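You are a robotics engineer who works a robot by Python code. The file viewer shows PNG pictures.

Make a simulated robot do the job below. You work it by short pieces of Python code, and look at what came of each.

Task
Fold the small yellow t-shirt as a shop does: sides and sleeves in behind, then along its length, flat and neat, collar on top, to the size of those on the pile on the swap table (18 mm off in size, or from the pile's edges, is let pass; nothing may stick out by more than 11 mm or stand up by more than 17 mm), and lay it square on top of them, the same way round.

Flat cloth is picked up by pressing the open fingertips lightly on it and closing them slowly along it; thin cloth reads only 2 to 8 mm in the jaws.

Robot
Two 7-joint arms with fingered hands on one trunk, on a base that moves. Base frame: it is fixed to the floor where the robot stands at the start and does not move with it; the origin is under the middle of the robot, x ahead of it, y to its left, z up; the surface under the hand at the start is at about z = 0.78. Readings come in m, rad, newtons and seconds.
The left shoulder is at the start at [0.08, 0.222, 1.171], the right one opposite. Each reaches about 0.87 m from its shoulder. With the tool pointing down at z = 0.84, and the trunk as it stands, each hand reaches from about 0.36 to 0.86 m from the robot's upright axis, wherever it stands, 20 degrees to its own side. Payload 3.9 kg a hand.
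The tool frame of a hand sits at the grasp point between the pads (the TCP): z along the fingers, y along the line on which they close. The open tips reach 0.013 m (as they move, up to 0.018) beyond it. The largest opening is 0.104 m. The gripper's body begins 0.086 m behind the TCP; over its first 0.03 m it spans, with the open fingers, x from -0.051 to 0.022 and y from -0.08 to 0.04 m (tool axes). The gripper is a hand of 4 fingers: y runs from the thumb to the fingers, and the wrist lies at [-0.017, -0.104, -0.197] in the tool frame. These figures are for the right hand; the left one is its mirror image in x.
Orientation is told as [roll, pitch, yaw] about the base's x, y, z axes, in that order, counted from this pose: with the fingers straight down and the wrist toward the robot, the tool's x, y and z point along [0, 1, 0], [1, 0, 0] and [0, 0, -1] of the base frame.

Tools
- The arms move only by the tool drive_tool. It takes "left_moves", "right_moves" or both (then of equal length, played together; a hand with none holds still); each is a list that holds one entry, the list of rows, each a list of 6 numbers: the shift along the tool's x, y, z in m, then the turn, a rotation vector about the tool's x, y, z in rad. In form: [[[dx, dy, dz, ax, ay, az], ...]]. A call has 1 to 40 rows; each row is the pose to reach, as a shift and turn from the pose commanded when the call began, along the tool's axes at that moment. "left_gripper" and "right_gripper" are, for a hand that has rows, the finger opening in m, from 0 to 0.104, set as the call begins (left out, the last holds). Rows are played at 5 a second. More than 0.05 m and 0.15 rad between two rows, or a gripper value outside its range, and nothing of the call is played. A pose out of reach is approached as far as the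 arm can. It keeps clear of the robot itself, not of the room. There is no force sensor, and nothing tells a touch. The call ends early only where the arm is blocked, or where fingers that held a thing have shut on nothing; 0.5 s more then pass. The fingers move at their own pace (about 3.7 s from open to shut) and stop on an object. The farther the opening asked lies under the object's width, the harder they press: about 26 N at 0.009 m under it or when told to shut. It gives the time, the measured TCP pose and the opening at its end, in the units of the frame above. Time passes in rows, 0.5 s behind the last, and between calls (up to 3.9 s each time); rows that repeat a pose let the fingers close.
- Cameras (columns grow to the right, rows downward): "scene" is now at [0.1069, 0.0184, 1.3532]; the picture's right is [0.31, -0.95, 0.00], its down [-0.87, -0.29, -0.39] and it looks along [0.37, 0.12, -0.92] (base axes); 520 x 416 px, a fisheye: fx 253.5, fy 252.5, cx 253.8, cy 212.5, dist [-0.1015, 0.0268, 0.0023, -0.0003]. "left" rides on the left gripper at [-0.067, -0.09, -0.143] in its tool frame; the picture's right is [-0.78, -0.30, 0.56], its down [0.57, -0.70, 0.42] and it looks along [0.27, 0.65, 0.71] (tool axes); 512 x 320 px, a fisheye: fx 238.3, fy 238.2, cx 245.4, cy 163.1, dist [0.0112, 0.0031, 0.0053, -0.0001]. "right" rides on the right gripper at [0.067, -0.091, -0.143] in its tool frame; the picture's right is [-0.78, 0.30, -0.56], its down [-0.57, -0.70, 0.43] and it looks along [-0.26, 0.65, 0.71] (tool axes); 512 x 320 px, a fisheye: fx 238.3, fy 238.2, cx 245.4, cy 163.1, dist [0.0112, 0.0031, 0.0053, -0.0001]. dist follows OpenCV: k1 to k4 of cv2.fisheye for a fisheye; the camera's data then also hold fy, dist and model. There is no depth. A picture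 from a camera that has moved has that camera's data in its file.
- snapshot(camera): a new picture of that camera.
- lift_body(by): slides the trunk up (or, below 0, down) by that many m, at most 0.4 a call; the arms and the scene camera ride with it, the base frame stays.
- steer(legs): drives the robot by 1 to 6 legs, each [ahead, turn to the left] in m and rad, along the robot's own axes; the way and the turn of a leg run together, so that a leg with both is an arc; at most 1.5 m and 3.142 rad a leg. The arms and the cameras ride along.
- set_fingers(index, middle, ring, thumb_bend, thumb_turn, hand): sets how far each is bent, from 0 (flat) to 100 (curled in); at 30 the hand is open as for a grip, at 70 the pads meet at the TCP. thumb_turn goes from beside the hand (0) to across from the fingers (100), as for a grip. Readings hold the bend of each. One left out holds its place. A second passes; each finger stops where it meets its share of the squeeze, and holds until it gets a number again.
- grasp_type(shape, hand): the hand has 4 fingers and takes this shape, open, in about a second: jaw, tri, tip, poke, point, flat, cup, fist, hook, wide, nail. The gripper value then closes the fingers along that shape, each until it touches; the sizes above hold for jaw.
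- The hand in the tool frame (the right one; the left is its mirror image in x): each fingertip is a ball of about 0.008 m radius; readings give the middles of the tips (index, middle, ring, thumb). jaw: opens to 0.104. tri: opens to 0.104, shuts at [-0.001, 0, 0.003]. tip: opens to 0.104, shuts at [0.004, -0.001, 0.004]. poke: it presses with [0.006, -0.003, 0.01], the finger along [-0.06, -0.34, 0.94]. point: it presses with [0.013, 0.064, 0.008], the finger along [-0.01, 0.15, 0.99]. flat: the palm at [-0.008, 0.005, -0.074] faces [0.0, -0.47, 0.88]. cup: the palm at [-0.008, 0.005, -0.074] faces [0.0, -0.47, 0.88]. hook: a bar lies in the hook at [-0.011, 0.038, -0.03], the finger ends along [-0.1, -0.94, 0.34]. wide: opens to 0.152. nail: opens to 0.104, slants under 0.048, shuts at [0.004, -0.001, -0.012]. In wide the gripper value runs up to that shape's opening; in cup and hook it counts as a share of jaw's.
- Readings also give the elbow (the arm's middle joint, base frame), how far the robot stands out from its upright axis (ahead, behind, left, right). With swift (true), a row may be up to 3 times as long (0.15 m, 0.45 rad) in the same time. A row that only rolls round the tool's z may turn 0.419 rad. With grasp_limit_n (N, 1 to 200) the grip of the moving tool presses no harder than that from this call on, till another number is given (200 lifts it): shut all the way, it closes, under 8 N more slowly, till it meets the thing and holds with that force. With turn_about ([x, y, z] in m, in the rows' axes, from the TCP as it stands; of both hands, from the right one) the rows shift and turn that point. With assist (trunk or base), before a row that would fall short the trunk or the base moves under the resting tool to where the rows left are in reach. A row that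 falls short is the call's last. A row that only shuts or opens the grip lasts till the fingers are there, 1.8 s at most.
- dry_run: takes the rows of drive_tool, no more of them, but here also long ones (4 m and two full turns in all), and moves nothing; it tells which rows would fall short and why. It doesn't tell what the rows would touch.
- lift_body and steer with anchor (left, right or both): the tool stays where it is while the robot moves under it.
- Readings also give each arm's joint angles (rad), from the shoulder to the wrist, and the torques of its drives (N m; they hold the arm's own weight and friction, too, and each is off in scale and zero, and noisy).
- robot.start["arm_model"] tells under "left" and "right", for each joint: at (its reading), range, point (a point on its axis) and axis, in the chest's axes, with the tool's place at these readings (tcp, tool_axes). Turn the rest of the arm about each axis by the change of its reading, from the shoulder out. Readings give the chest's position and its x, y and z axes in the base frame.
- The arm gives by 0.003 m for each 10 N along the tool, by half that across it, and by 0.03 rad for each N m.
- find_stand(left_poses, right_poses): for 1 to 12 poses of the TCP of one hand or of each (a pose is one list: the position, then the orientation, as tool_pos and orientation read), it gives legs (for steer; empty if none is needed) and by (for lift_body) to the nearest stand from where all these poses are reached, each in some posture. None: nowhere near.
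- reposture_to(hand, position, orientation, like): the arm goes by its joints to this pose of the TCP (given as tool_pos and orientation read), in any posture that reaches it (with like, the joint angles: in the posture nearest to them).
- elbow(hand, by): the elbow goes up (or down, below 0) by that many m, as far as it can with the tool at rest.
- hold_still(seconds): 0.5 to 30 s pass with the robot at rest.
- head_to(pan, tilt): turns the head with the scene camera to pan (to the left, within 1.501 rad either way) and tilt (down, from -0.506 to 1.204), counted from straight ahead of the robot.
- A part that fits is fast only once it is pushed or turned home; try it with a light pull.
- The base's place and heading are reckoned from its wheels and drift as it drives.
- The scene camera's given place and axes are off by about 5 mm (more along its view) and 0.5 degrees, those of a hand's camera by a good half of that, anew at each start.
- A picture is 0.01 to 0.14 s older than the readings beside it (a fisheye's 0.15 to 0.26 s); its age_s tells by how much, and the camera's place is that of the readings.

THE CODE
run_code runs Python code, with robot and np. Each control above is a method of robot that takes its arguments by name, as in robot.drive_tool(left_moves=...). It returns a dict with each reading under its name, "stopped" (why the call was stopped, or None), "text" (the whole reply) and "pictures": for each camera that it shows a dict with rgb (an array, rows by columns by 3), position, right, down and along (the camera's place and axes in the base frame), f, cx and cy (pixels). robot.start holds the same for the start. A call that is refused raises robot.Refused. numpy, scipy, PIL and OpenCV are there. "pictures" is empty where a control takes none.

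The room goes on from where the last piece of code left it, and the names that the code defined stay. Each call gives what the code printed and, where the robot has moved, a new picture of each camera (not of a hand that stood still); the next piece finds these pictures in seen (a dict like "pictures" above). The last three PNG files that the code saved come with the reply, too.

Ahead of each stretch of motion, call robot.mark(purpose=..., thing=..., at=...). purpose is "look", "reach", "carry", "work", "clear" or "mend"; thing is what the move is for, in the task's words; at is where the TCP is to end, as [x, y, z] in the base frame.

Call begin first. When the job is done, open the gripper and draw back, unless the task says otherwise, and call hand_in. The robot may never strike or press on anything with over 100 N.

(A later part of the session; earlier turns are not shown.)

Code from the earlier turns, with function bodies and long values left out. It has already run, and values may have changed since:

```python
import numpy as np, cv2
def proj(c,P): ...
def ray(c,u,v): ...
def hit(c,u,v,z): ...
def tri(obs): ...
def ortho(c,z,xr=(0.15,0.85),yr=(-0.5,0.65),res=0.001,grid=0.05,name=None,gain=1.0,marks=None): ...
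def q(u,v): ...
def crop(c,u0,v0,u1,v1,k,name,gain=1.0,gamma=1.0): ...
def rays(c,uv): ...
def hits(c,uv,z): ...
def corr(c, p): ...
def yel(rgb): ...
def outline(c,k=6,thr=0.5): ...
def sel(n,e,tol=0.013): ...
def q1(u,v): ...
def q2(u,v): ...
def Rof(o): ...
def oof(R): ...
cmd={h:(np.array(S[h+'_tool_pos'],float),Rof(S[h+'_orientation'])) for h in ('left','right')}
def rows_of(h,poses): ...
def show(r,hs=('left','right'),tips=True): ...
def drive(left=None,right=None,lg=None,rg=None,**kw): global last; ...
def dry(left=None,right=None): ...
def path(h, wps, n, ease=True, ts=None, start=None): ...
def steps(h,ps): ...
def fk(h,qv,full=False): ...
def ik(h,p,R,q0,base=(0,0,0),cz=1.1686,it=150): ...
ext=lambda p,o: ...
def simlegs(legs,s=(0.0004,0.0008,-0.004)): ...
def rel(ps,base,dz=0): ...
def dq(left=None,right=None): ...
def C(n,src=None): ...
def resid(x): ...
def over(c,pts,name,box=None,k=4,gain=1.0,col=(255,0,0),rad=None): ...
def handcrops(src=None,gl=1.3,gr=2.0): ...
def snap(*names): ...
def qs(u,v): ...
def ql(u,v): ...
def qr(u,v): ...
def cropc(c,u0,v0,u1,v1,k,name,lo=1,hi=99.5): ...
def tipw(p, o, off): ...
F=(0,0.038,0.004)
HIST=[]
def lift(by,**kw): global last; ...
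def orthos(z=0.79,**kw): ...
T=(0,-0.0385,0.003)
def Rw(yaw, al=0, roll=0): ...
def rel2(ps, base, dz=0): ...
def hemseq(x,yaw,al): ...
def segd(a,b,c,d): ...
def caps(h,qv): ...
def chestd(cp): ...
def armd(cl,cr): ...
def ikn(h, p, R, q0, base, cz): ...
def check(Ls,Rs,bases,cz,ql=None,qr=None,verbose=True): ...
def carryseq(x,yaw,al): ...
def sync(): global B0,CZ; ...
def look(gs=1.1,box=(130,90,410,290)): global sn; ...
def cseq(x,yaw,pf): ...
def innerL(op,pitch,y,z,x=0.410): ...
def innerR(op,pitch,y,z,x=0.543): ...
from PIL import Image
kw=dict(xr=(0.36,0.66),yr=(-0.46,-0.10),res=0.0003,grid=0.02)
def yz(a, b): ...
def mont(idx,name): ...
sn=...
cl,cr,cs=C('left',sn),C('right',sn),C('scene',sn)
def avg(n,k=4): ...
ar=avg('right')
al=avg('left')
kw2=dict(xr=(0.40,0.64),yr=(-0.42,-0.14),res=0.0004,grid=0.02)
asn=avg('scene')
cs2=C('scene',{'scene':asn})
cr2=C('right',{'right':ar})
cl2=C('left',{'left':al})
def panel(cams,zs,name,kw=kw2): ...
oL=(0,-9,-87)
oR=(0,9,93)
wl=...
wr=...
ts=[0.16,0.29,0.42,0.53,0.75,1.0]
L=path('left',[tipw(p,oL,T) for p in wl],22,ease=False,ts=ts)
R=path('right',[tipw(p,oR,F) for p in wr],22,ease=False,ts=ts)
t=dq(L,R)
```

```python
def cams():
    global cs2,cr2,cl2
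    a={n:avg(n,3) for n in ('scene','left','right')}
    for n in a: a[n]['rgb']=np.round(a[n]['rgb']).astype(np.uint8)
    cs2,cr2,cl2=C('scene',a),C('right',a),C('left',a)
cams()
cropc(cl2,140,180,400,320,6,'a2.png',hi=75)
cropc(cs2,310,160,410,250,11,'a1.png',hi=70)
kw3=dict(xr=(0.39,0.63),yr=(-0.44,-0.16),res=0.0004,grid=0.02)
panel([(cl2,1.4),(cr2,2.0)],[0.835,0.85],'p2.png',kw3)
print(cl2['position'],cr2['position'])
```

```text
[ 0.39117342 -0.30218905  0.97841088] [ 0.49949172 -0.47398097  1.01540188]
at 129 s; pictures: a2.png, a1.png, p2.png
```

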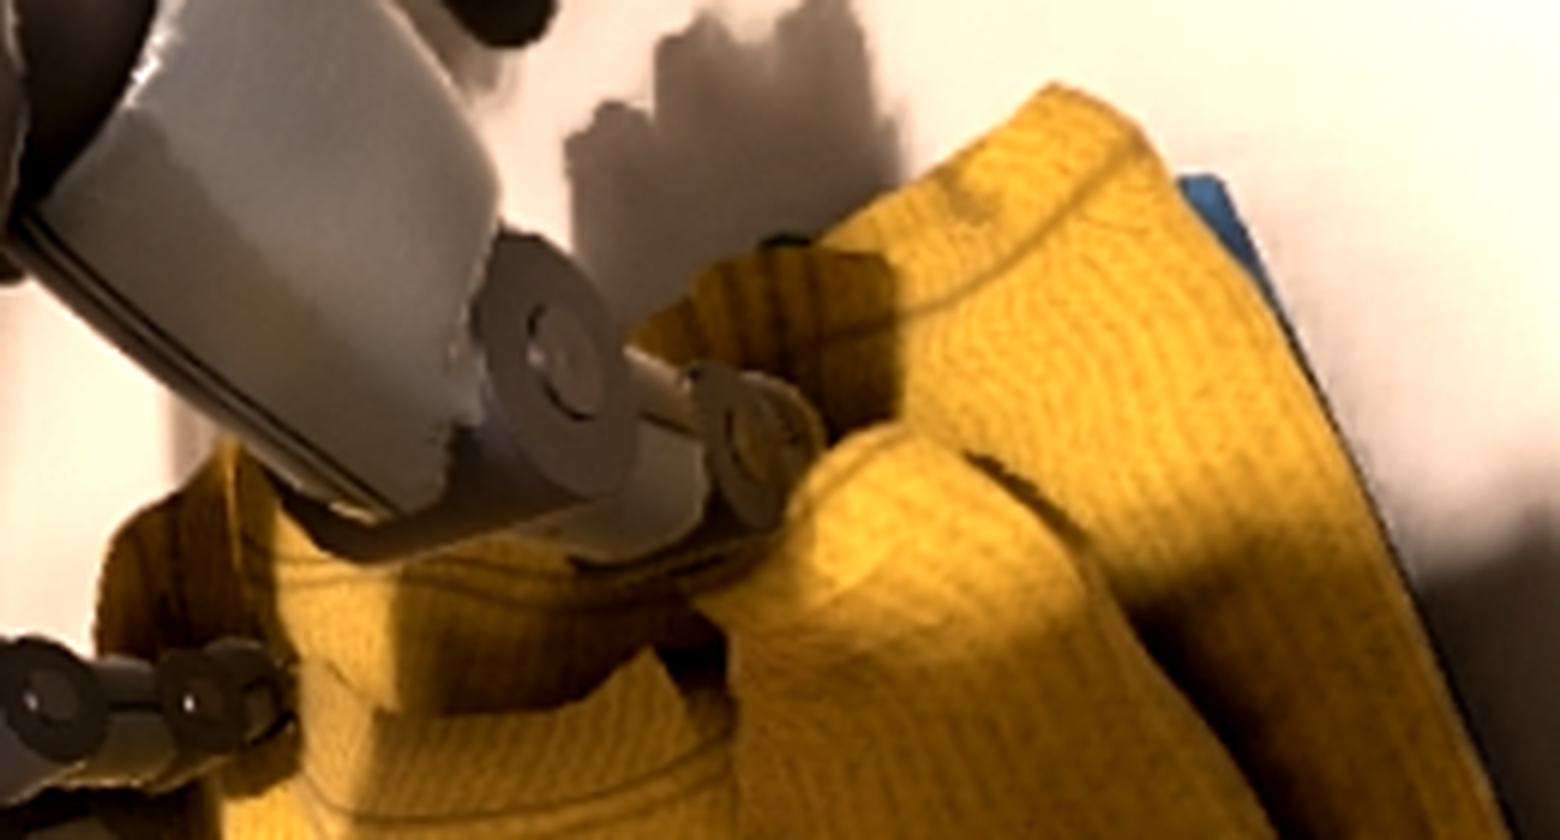

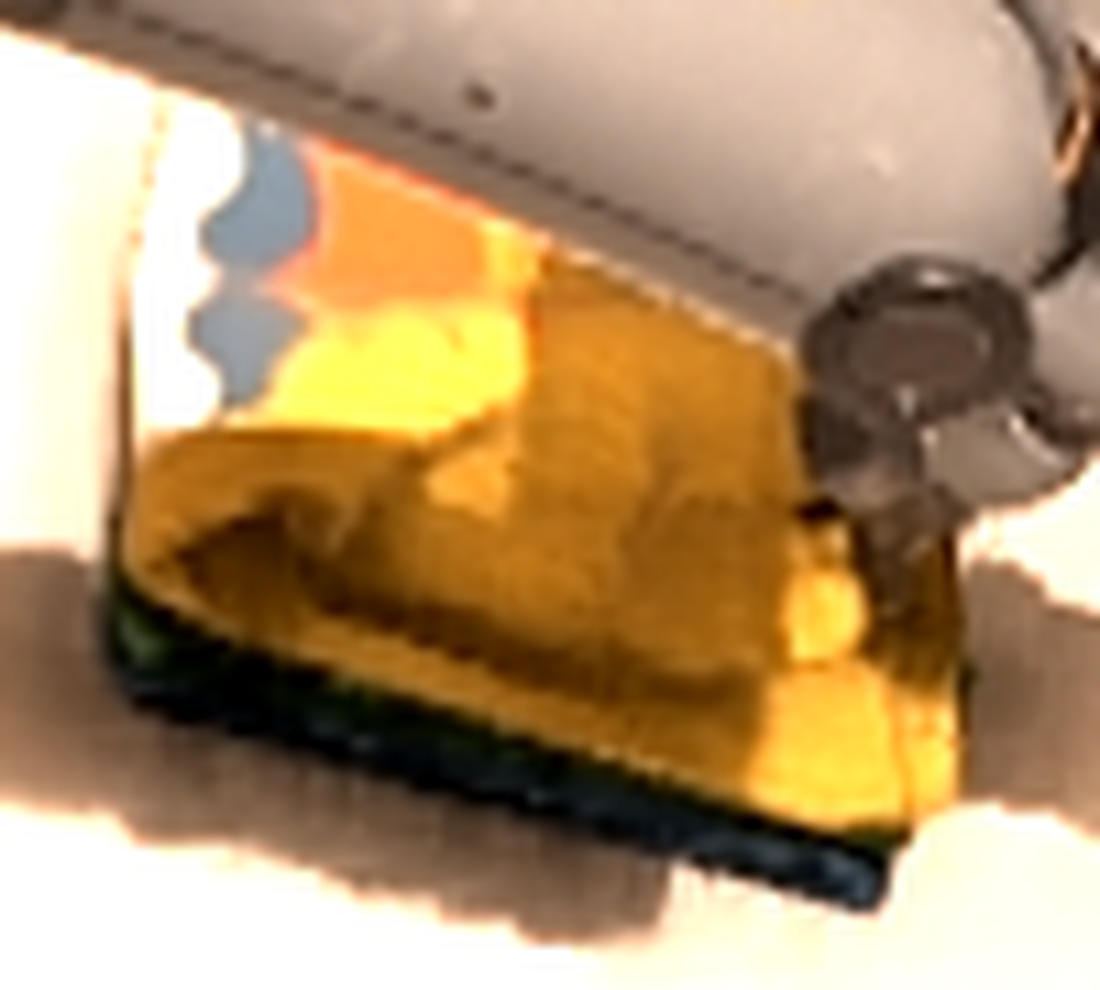

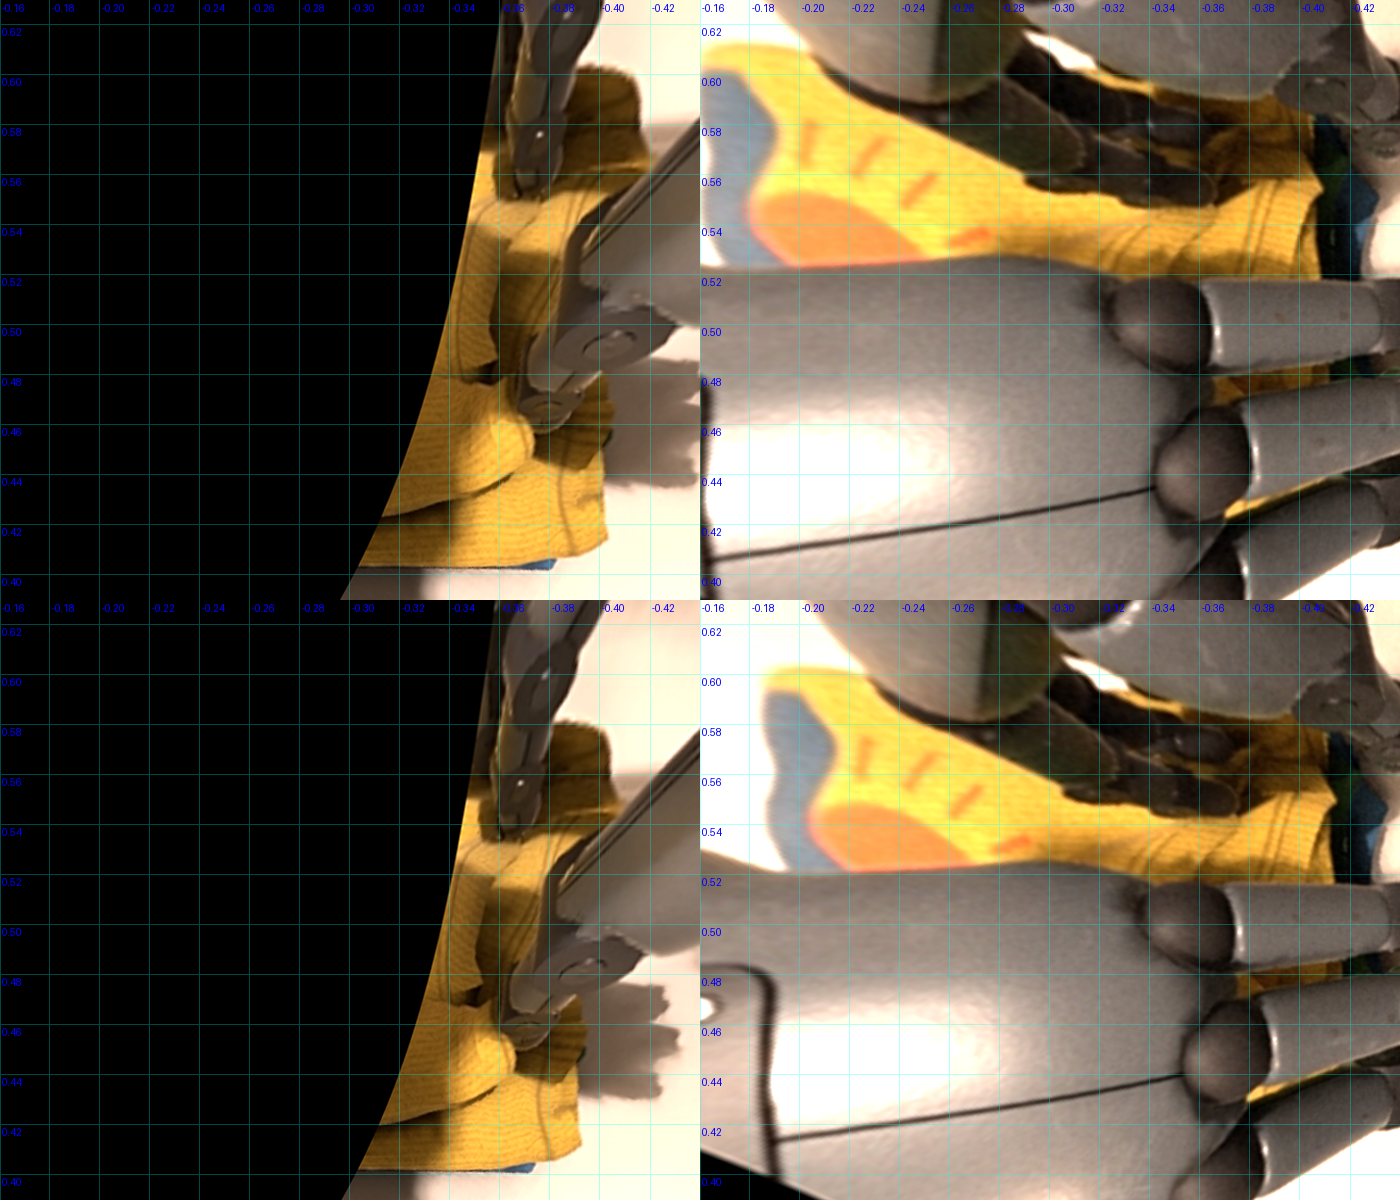

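```python
pL=cmd['left'][0]; pR=cmd['right'][0]
L=path('left',[(pL+[0.003,0.0,0.03],(0,-9,-87)),((0.44,-0.36,0.93),(0,-5,-87)),((0.405,-0.25,0.955),(0,0,-87))],12,ts=[0.25,0.6,1.0])
R=path('right',[(pR+[0.0,-0.004,0.03],(0,9,93)),((0.585,-0.41,0.93),(0,5,93)),((0.61,-0.40,0.965),(0,0,93))],12,ts=[0.25,0.6,1.0])
print(steps('left',L),steps('right',R)); t=dq(L,R); print(t)
if 'every row is in reach' in t:
    robot.mark(purpose='clear',thing='folded yellow t-shirt on the pile',at=[0.405,-0.25,0.955])
    r=drive(L,R); show(r,tips=False)
    look(box=(280,110,440,260))
```

```text
(np.float64(0.0279), 0.028) (np.float64(0.0162), 0.028)
every row is in reach
t 132.2 stopped None
left [ 0.4049 -0.2497  0.9541] [ -0.2   0.1 -87.2] err mm [-0.1  0.3 -0.9] rot [ 0.002  0.003 -0.004] open 0.0596 bend [47.0, 47.0, 47.0, 48.0, 100.0]
right [ 0.61   -0.4003  0.9646] [-0.1  0.  93.1] err mm [ 0.  -0.3 -0.4] rot [ 0.    -0.002  0.002] open 0.0596 bend [47.0, 47.0, 47.0, 48.0, 99.0]
at 132 s; pictures: scene, right, left, c1.png, c2.png, c3.png
```

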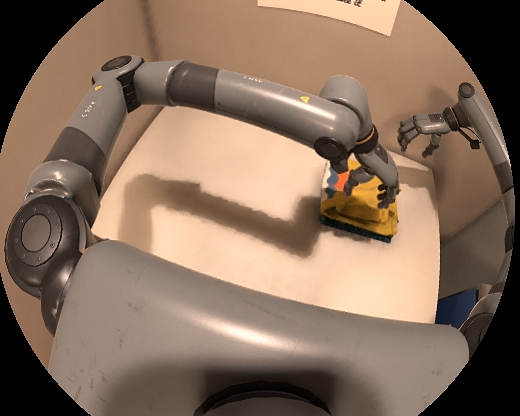

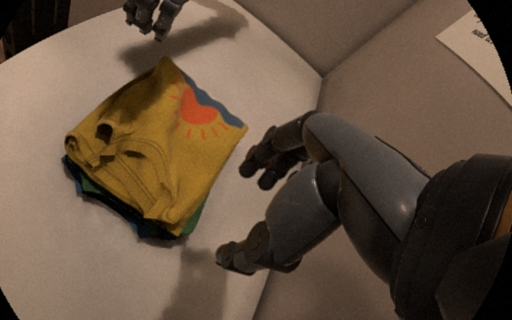

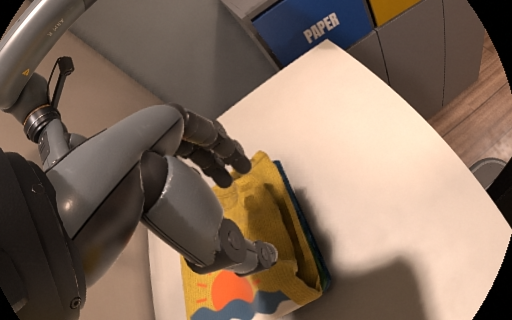

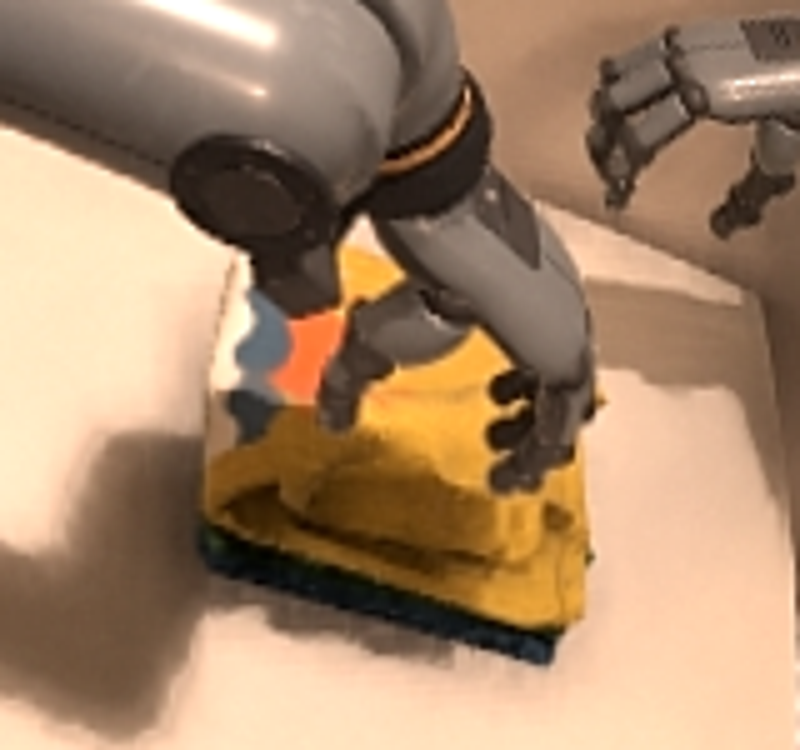

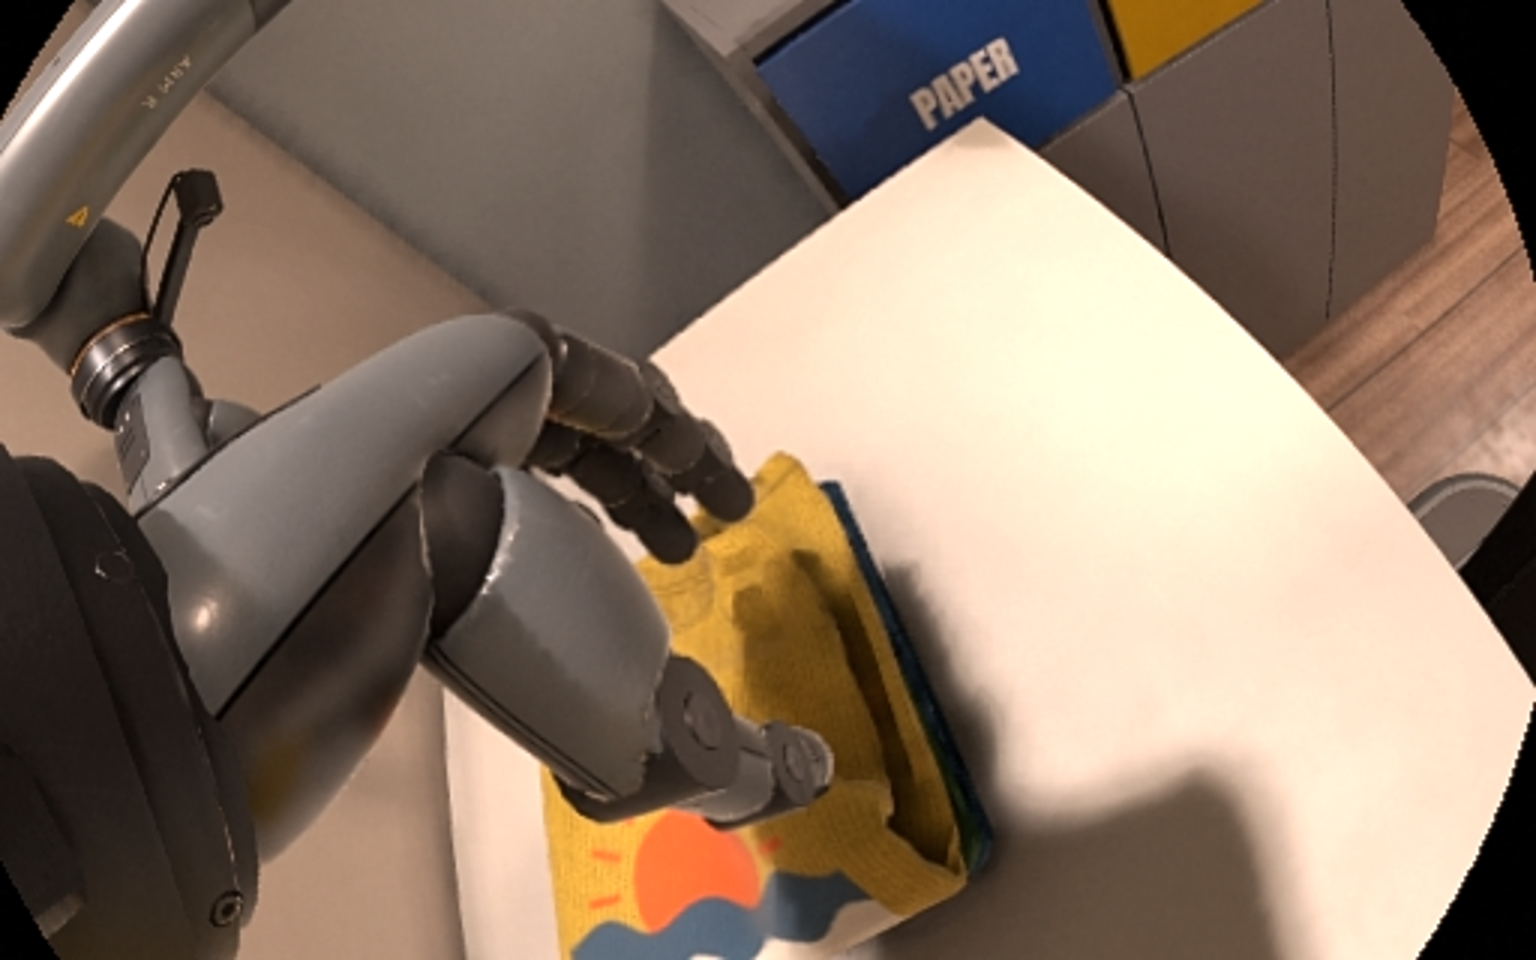

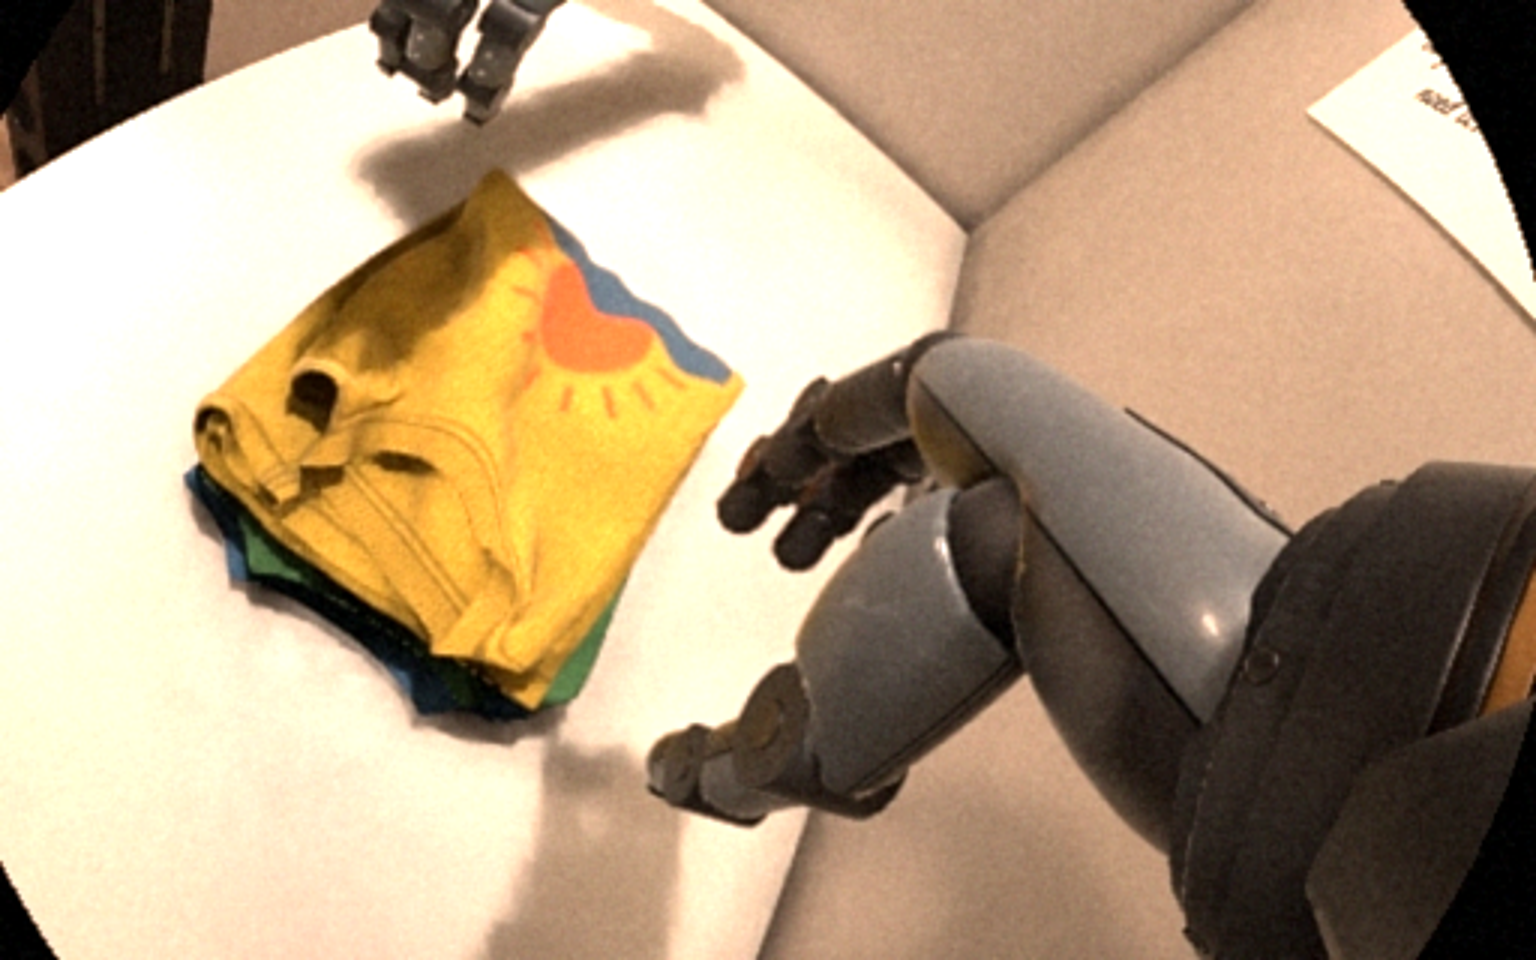

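```python
cams()
print(cl2['position'],cr2['position'])
cropc(cr2,50,45,260,255,6,'a1.png',hi=55)
kw3=dict(xr=(0.38,0.63),yr=(-0.44,-0.15),res=0.0004,grid=0.02)
panel([(cl2,1.4),(cr2,1.9)],[0.835,0.855],'p2.png',kw3)
cropc(cl2,170,140,345,320,7,'a2.png',hi=50)
```

```text
[ 0.33484009 -0.16434816  1.09477416] [ 0.5461003  -0.49600442  1.10828598]
at 132 s; pictures: a1.png, p2.png, a2.png
```

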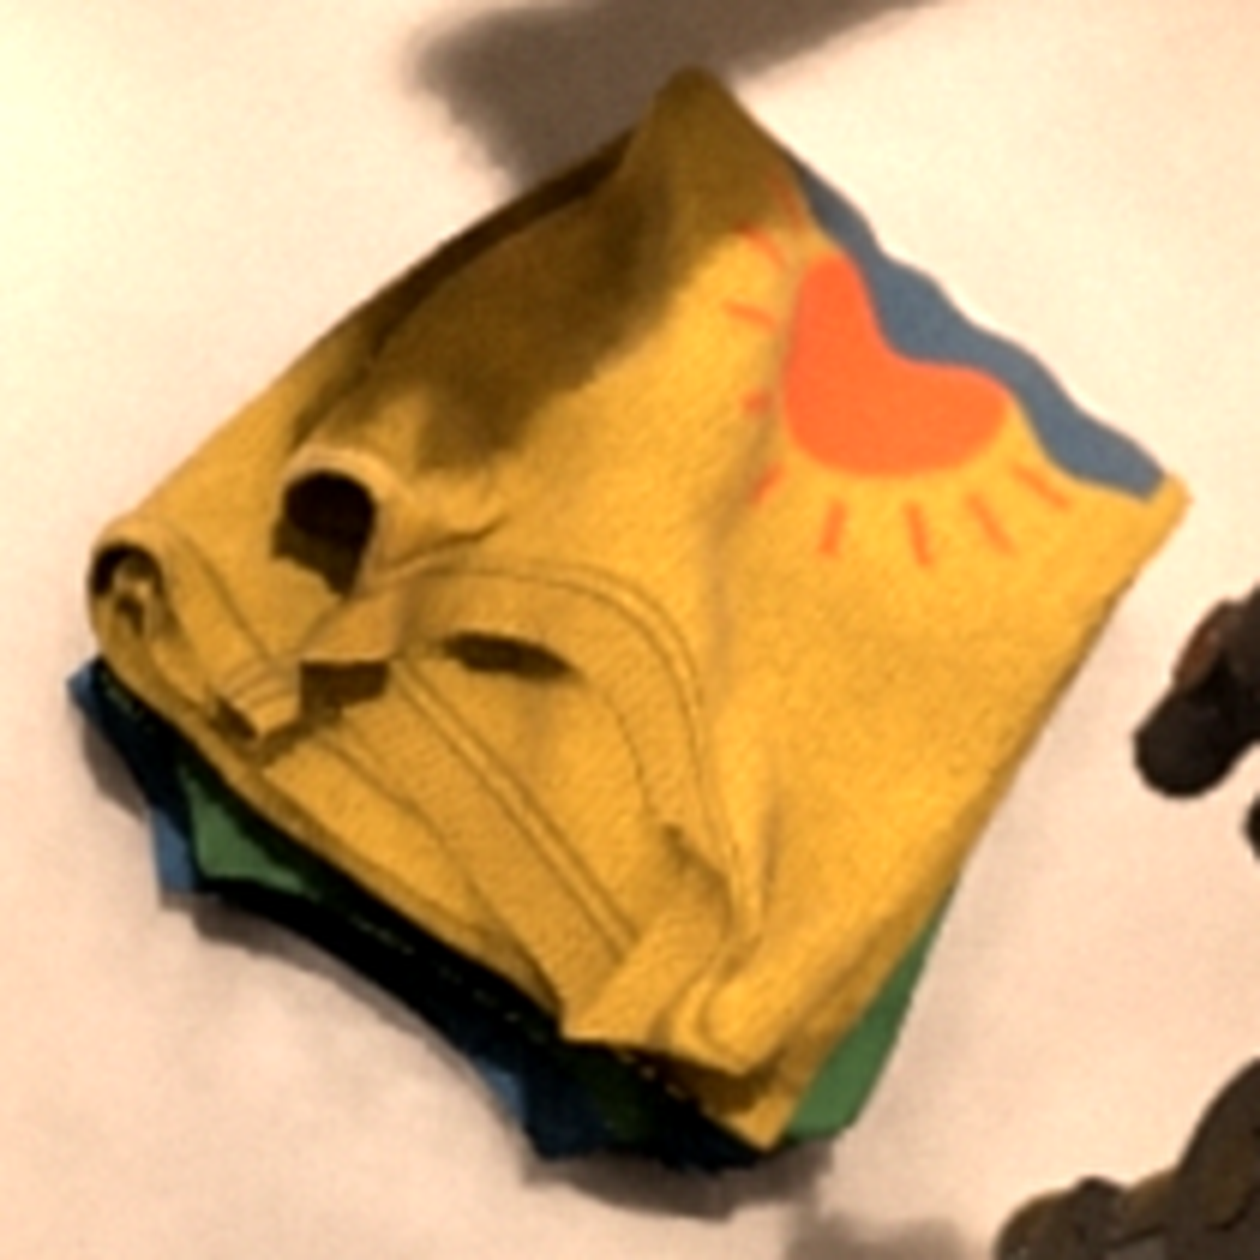

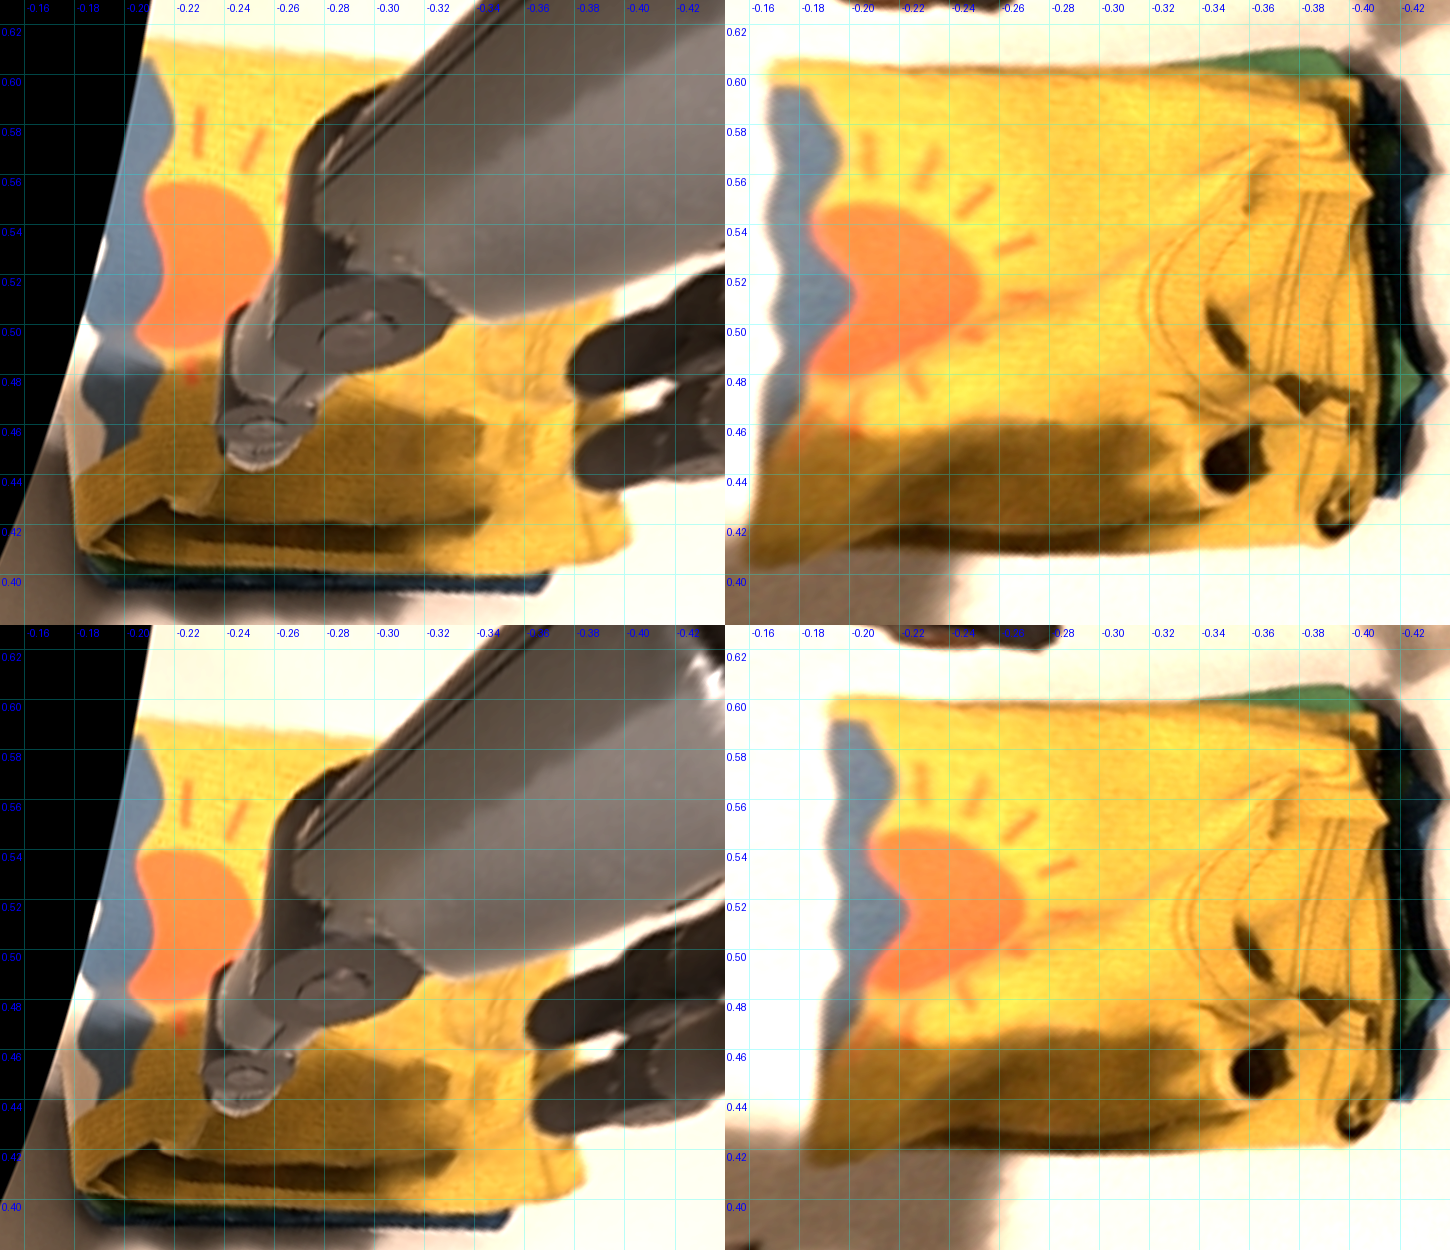

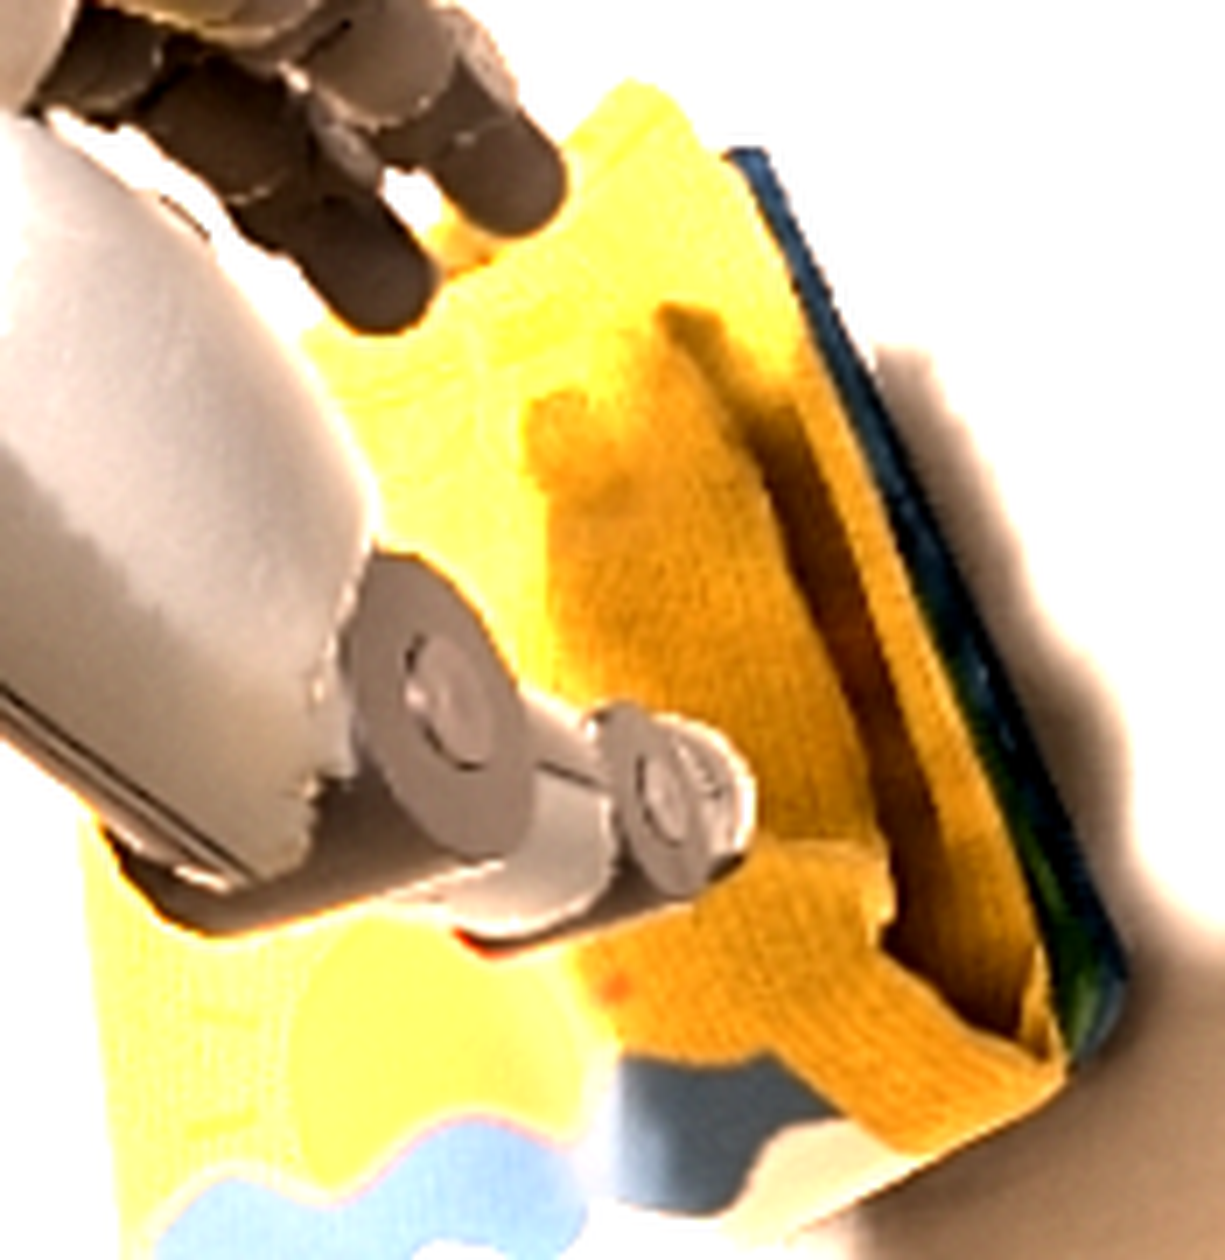

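```python
oL=(0,-14,-87); oR=(0,-17,93)
wl=[((0.436,-0.305,0.905),(0,-9,-87)),((0.445,-0.334,0.866),oL),((0.445,-0.337,0.836),oL),((0.437,-0.351,0.835),oL),((0.429,-0.366,0.835),oL)]
wr=[((0.590,-0.392,0.912),(0,-11,93)),((0.577,-0.373,0.869),oR),((0.576,-0.371,0.840),oR),((0.580,-0.371,0.839),oR),((0.585,-0.371,0.839),oR)]
ts=[0.25,0.43,0.66,0.83,1.0]
L=path('left',[tipw(p,o,T) for p,o in wl],22,ease=False,ts=ts)
R=path('right',[tipw(p,o,T) for p,o in wr],22,ease=False,ts=ts)
print(steps('left',L),steps('right',R)); t=dq(L,R); print(t)
if 'every row is in reach' in t:
    robot.mark(purpose='work',thing='shoulders of the yellow t-shirt, spread flat',at=[float(v) for v in np.round(L[-1][0],3)])
    r=drive(L,R); show(r,tips=True)
    look(box=(280,110,440,260))
```

```text
(np.float64(0.024), 0.032) (np.float64(0.0129), 0.039)
every row is in reach
t 137.1 stopped None
left [ 0.43   -0.4021  0.8471] [ -0.1 -13.8 -87.3] err mm [-0.9  0.5 -0.1] rot [ 0.003  0.002 -0.005] open 0.058 bend [47.0, 47.0, 47.0, 50.0, 99.0]
   tips [[0.4215, -0.4412, 0.8521], [0.4431, -0.4396, 0.8512], [0.4653, -0.4377, 0.8564], [0.4273, -0.3665, 0.8367]]
   tq [15.69, -0.03, 7.01, 2.32, -1.15, 1.09, 0.01] q [1.213, 0.253, -1.452, 1.588, 1.114, -0.52, 0.124]
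right [ 0.5824 -0.3355  0.8546] [  0.2 -16.7  92.9] err mm [-0.7 -0.4  1.5] rot [-0.006  0.004  0.   ] open 0.0628 bend [47.0, 47.0, 47.0, 44.0, 100.0]
   tips [[0.5707, -0.2996, 0.8614], [0.5918, -0.2974, 0.8625], [0.6138, -0.2978, 0.8654], [0.5839, -0.3699, 0.8396]]
   tq [15.47, 8.62, 6.85, 1.75, -0.12, 0.54, -0.03] q [0.84, 1.016, -0.822, 1.304, 2.213, -1.281, -1.426]
at 138 s; pictures: scene, right, left, c1.png, c2.png, c3.png
```

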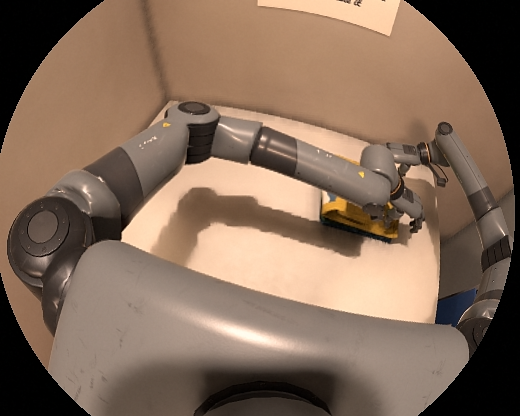

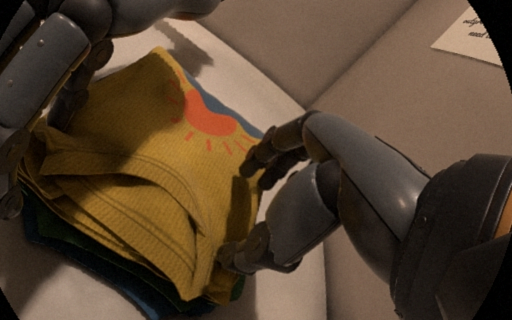

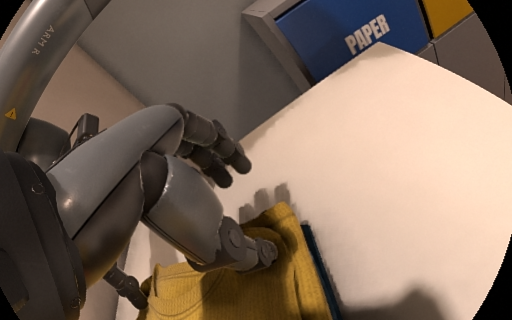

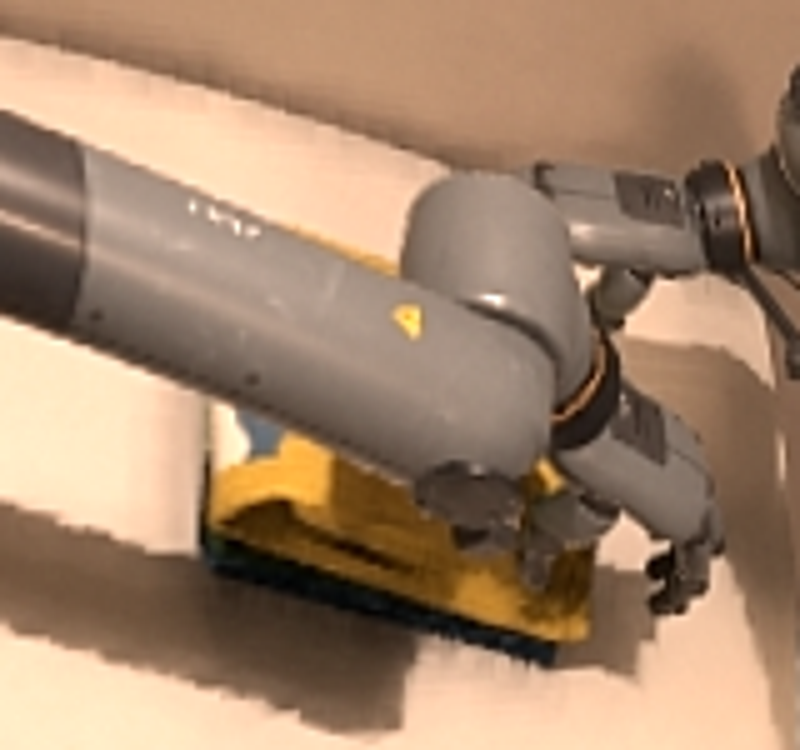

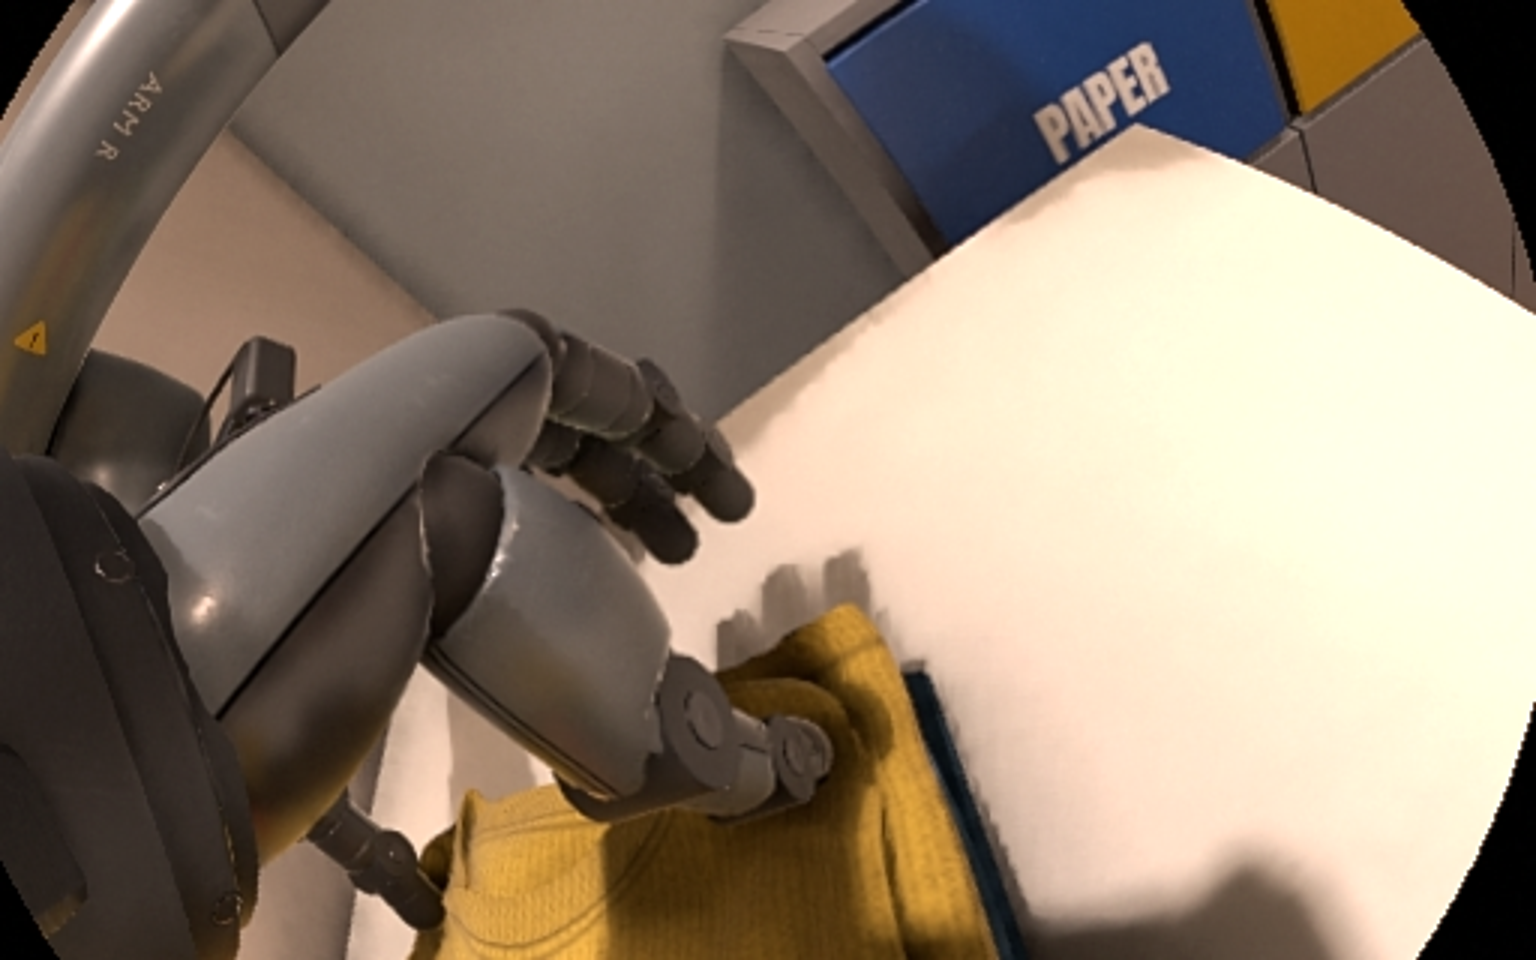

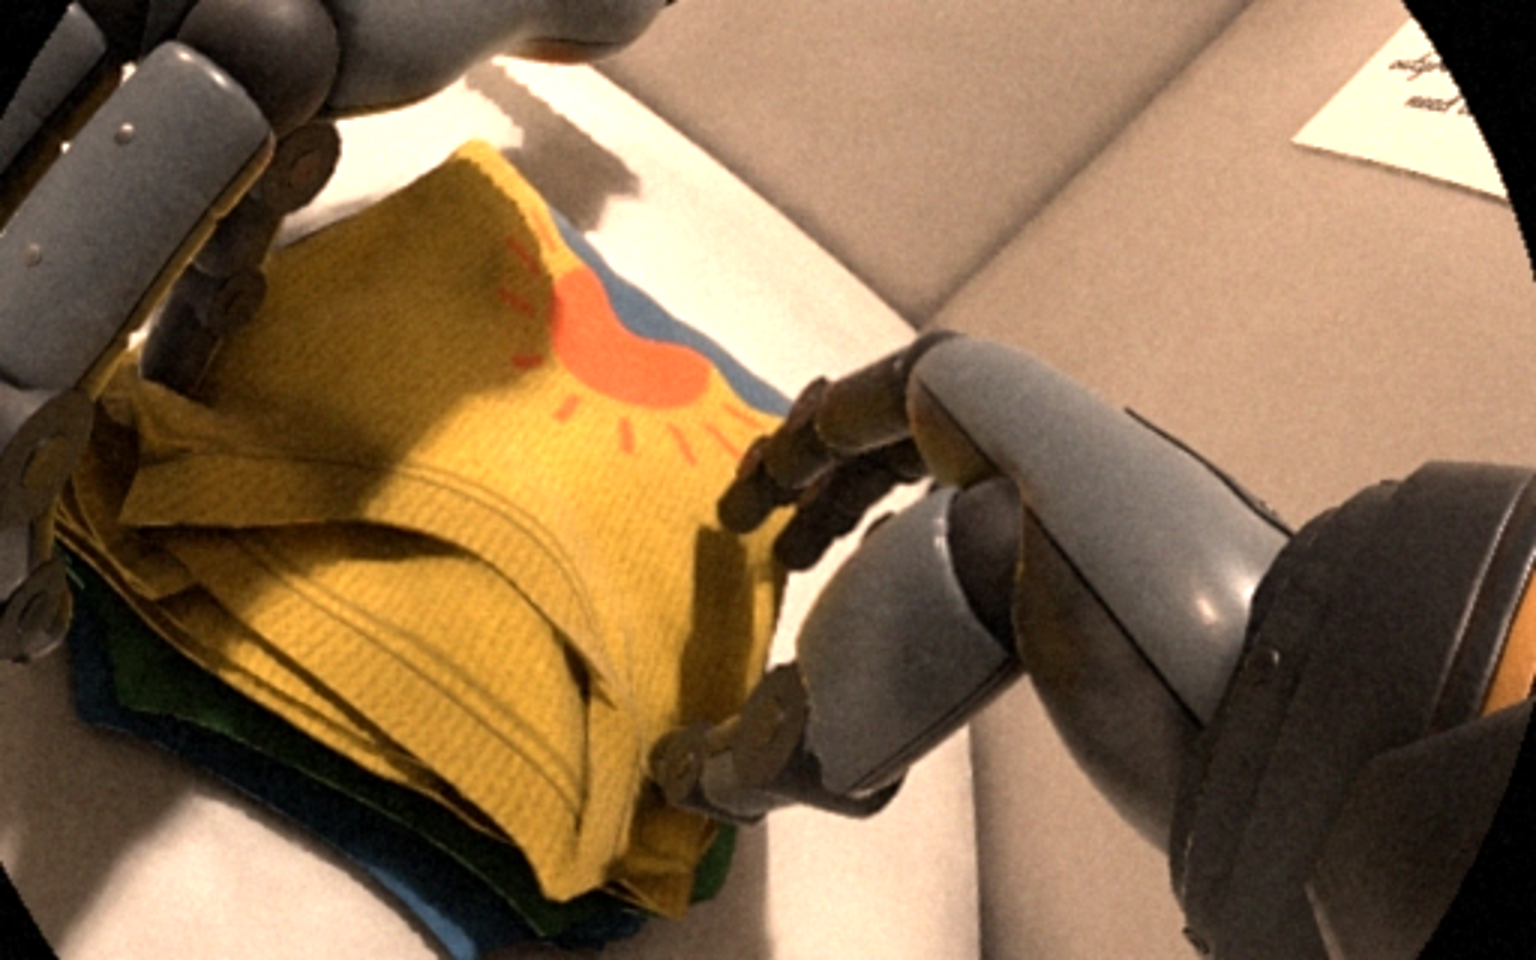

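```python
cams()
print(cl2['position'],cr2['position'])
panel([(cl2,1.4),(cr2,1.9)],[0.82,0.838],'p2.png',kw3)
cropc(cs2,310,170,410,250,12,'a1.png',hi=70)
cropc(cl2,130,185,360,320,6,'a2.png',hi=80)
```

```text
[ 0.35786588 -0.28577138  0.9619723 ] [ 0.52101734 -0.46791188  0.96562163]
at 140 s; pictures: p2.png, a1.png, a2.png
```

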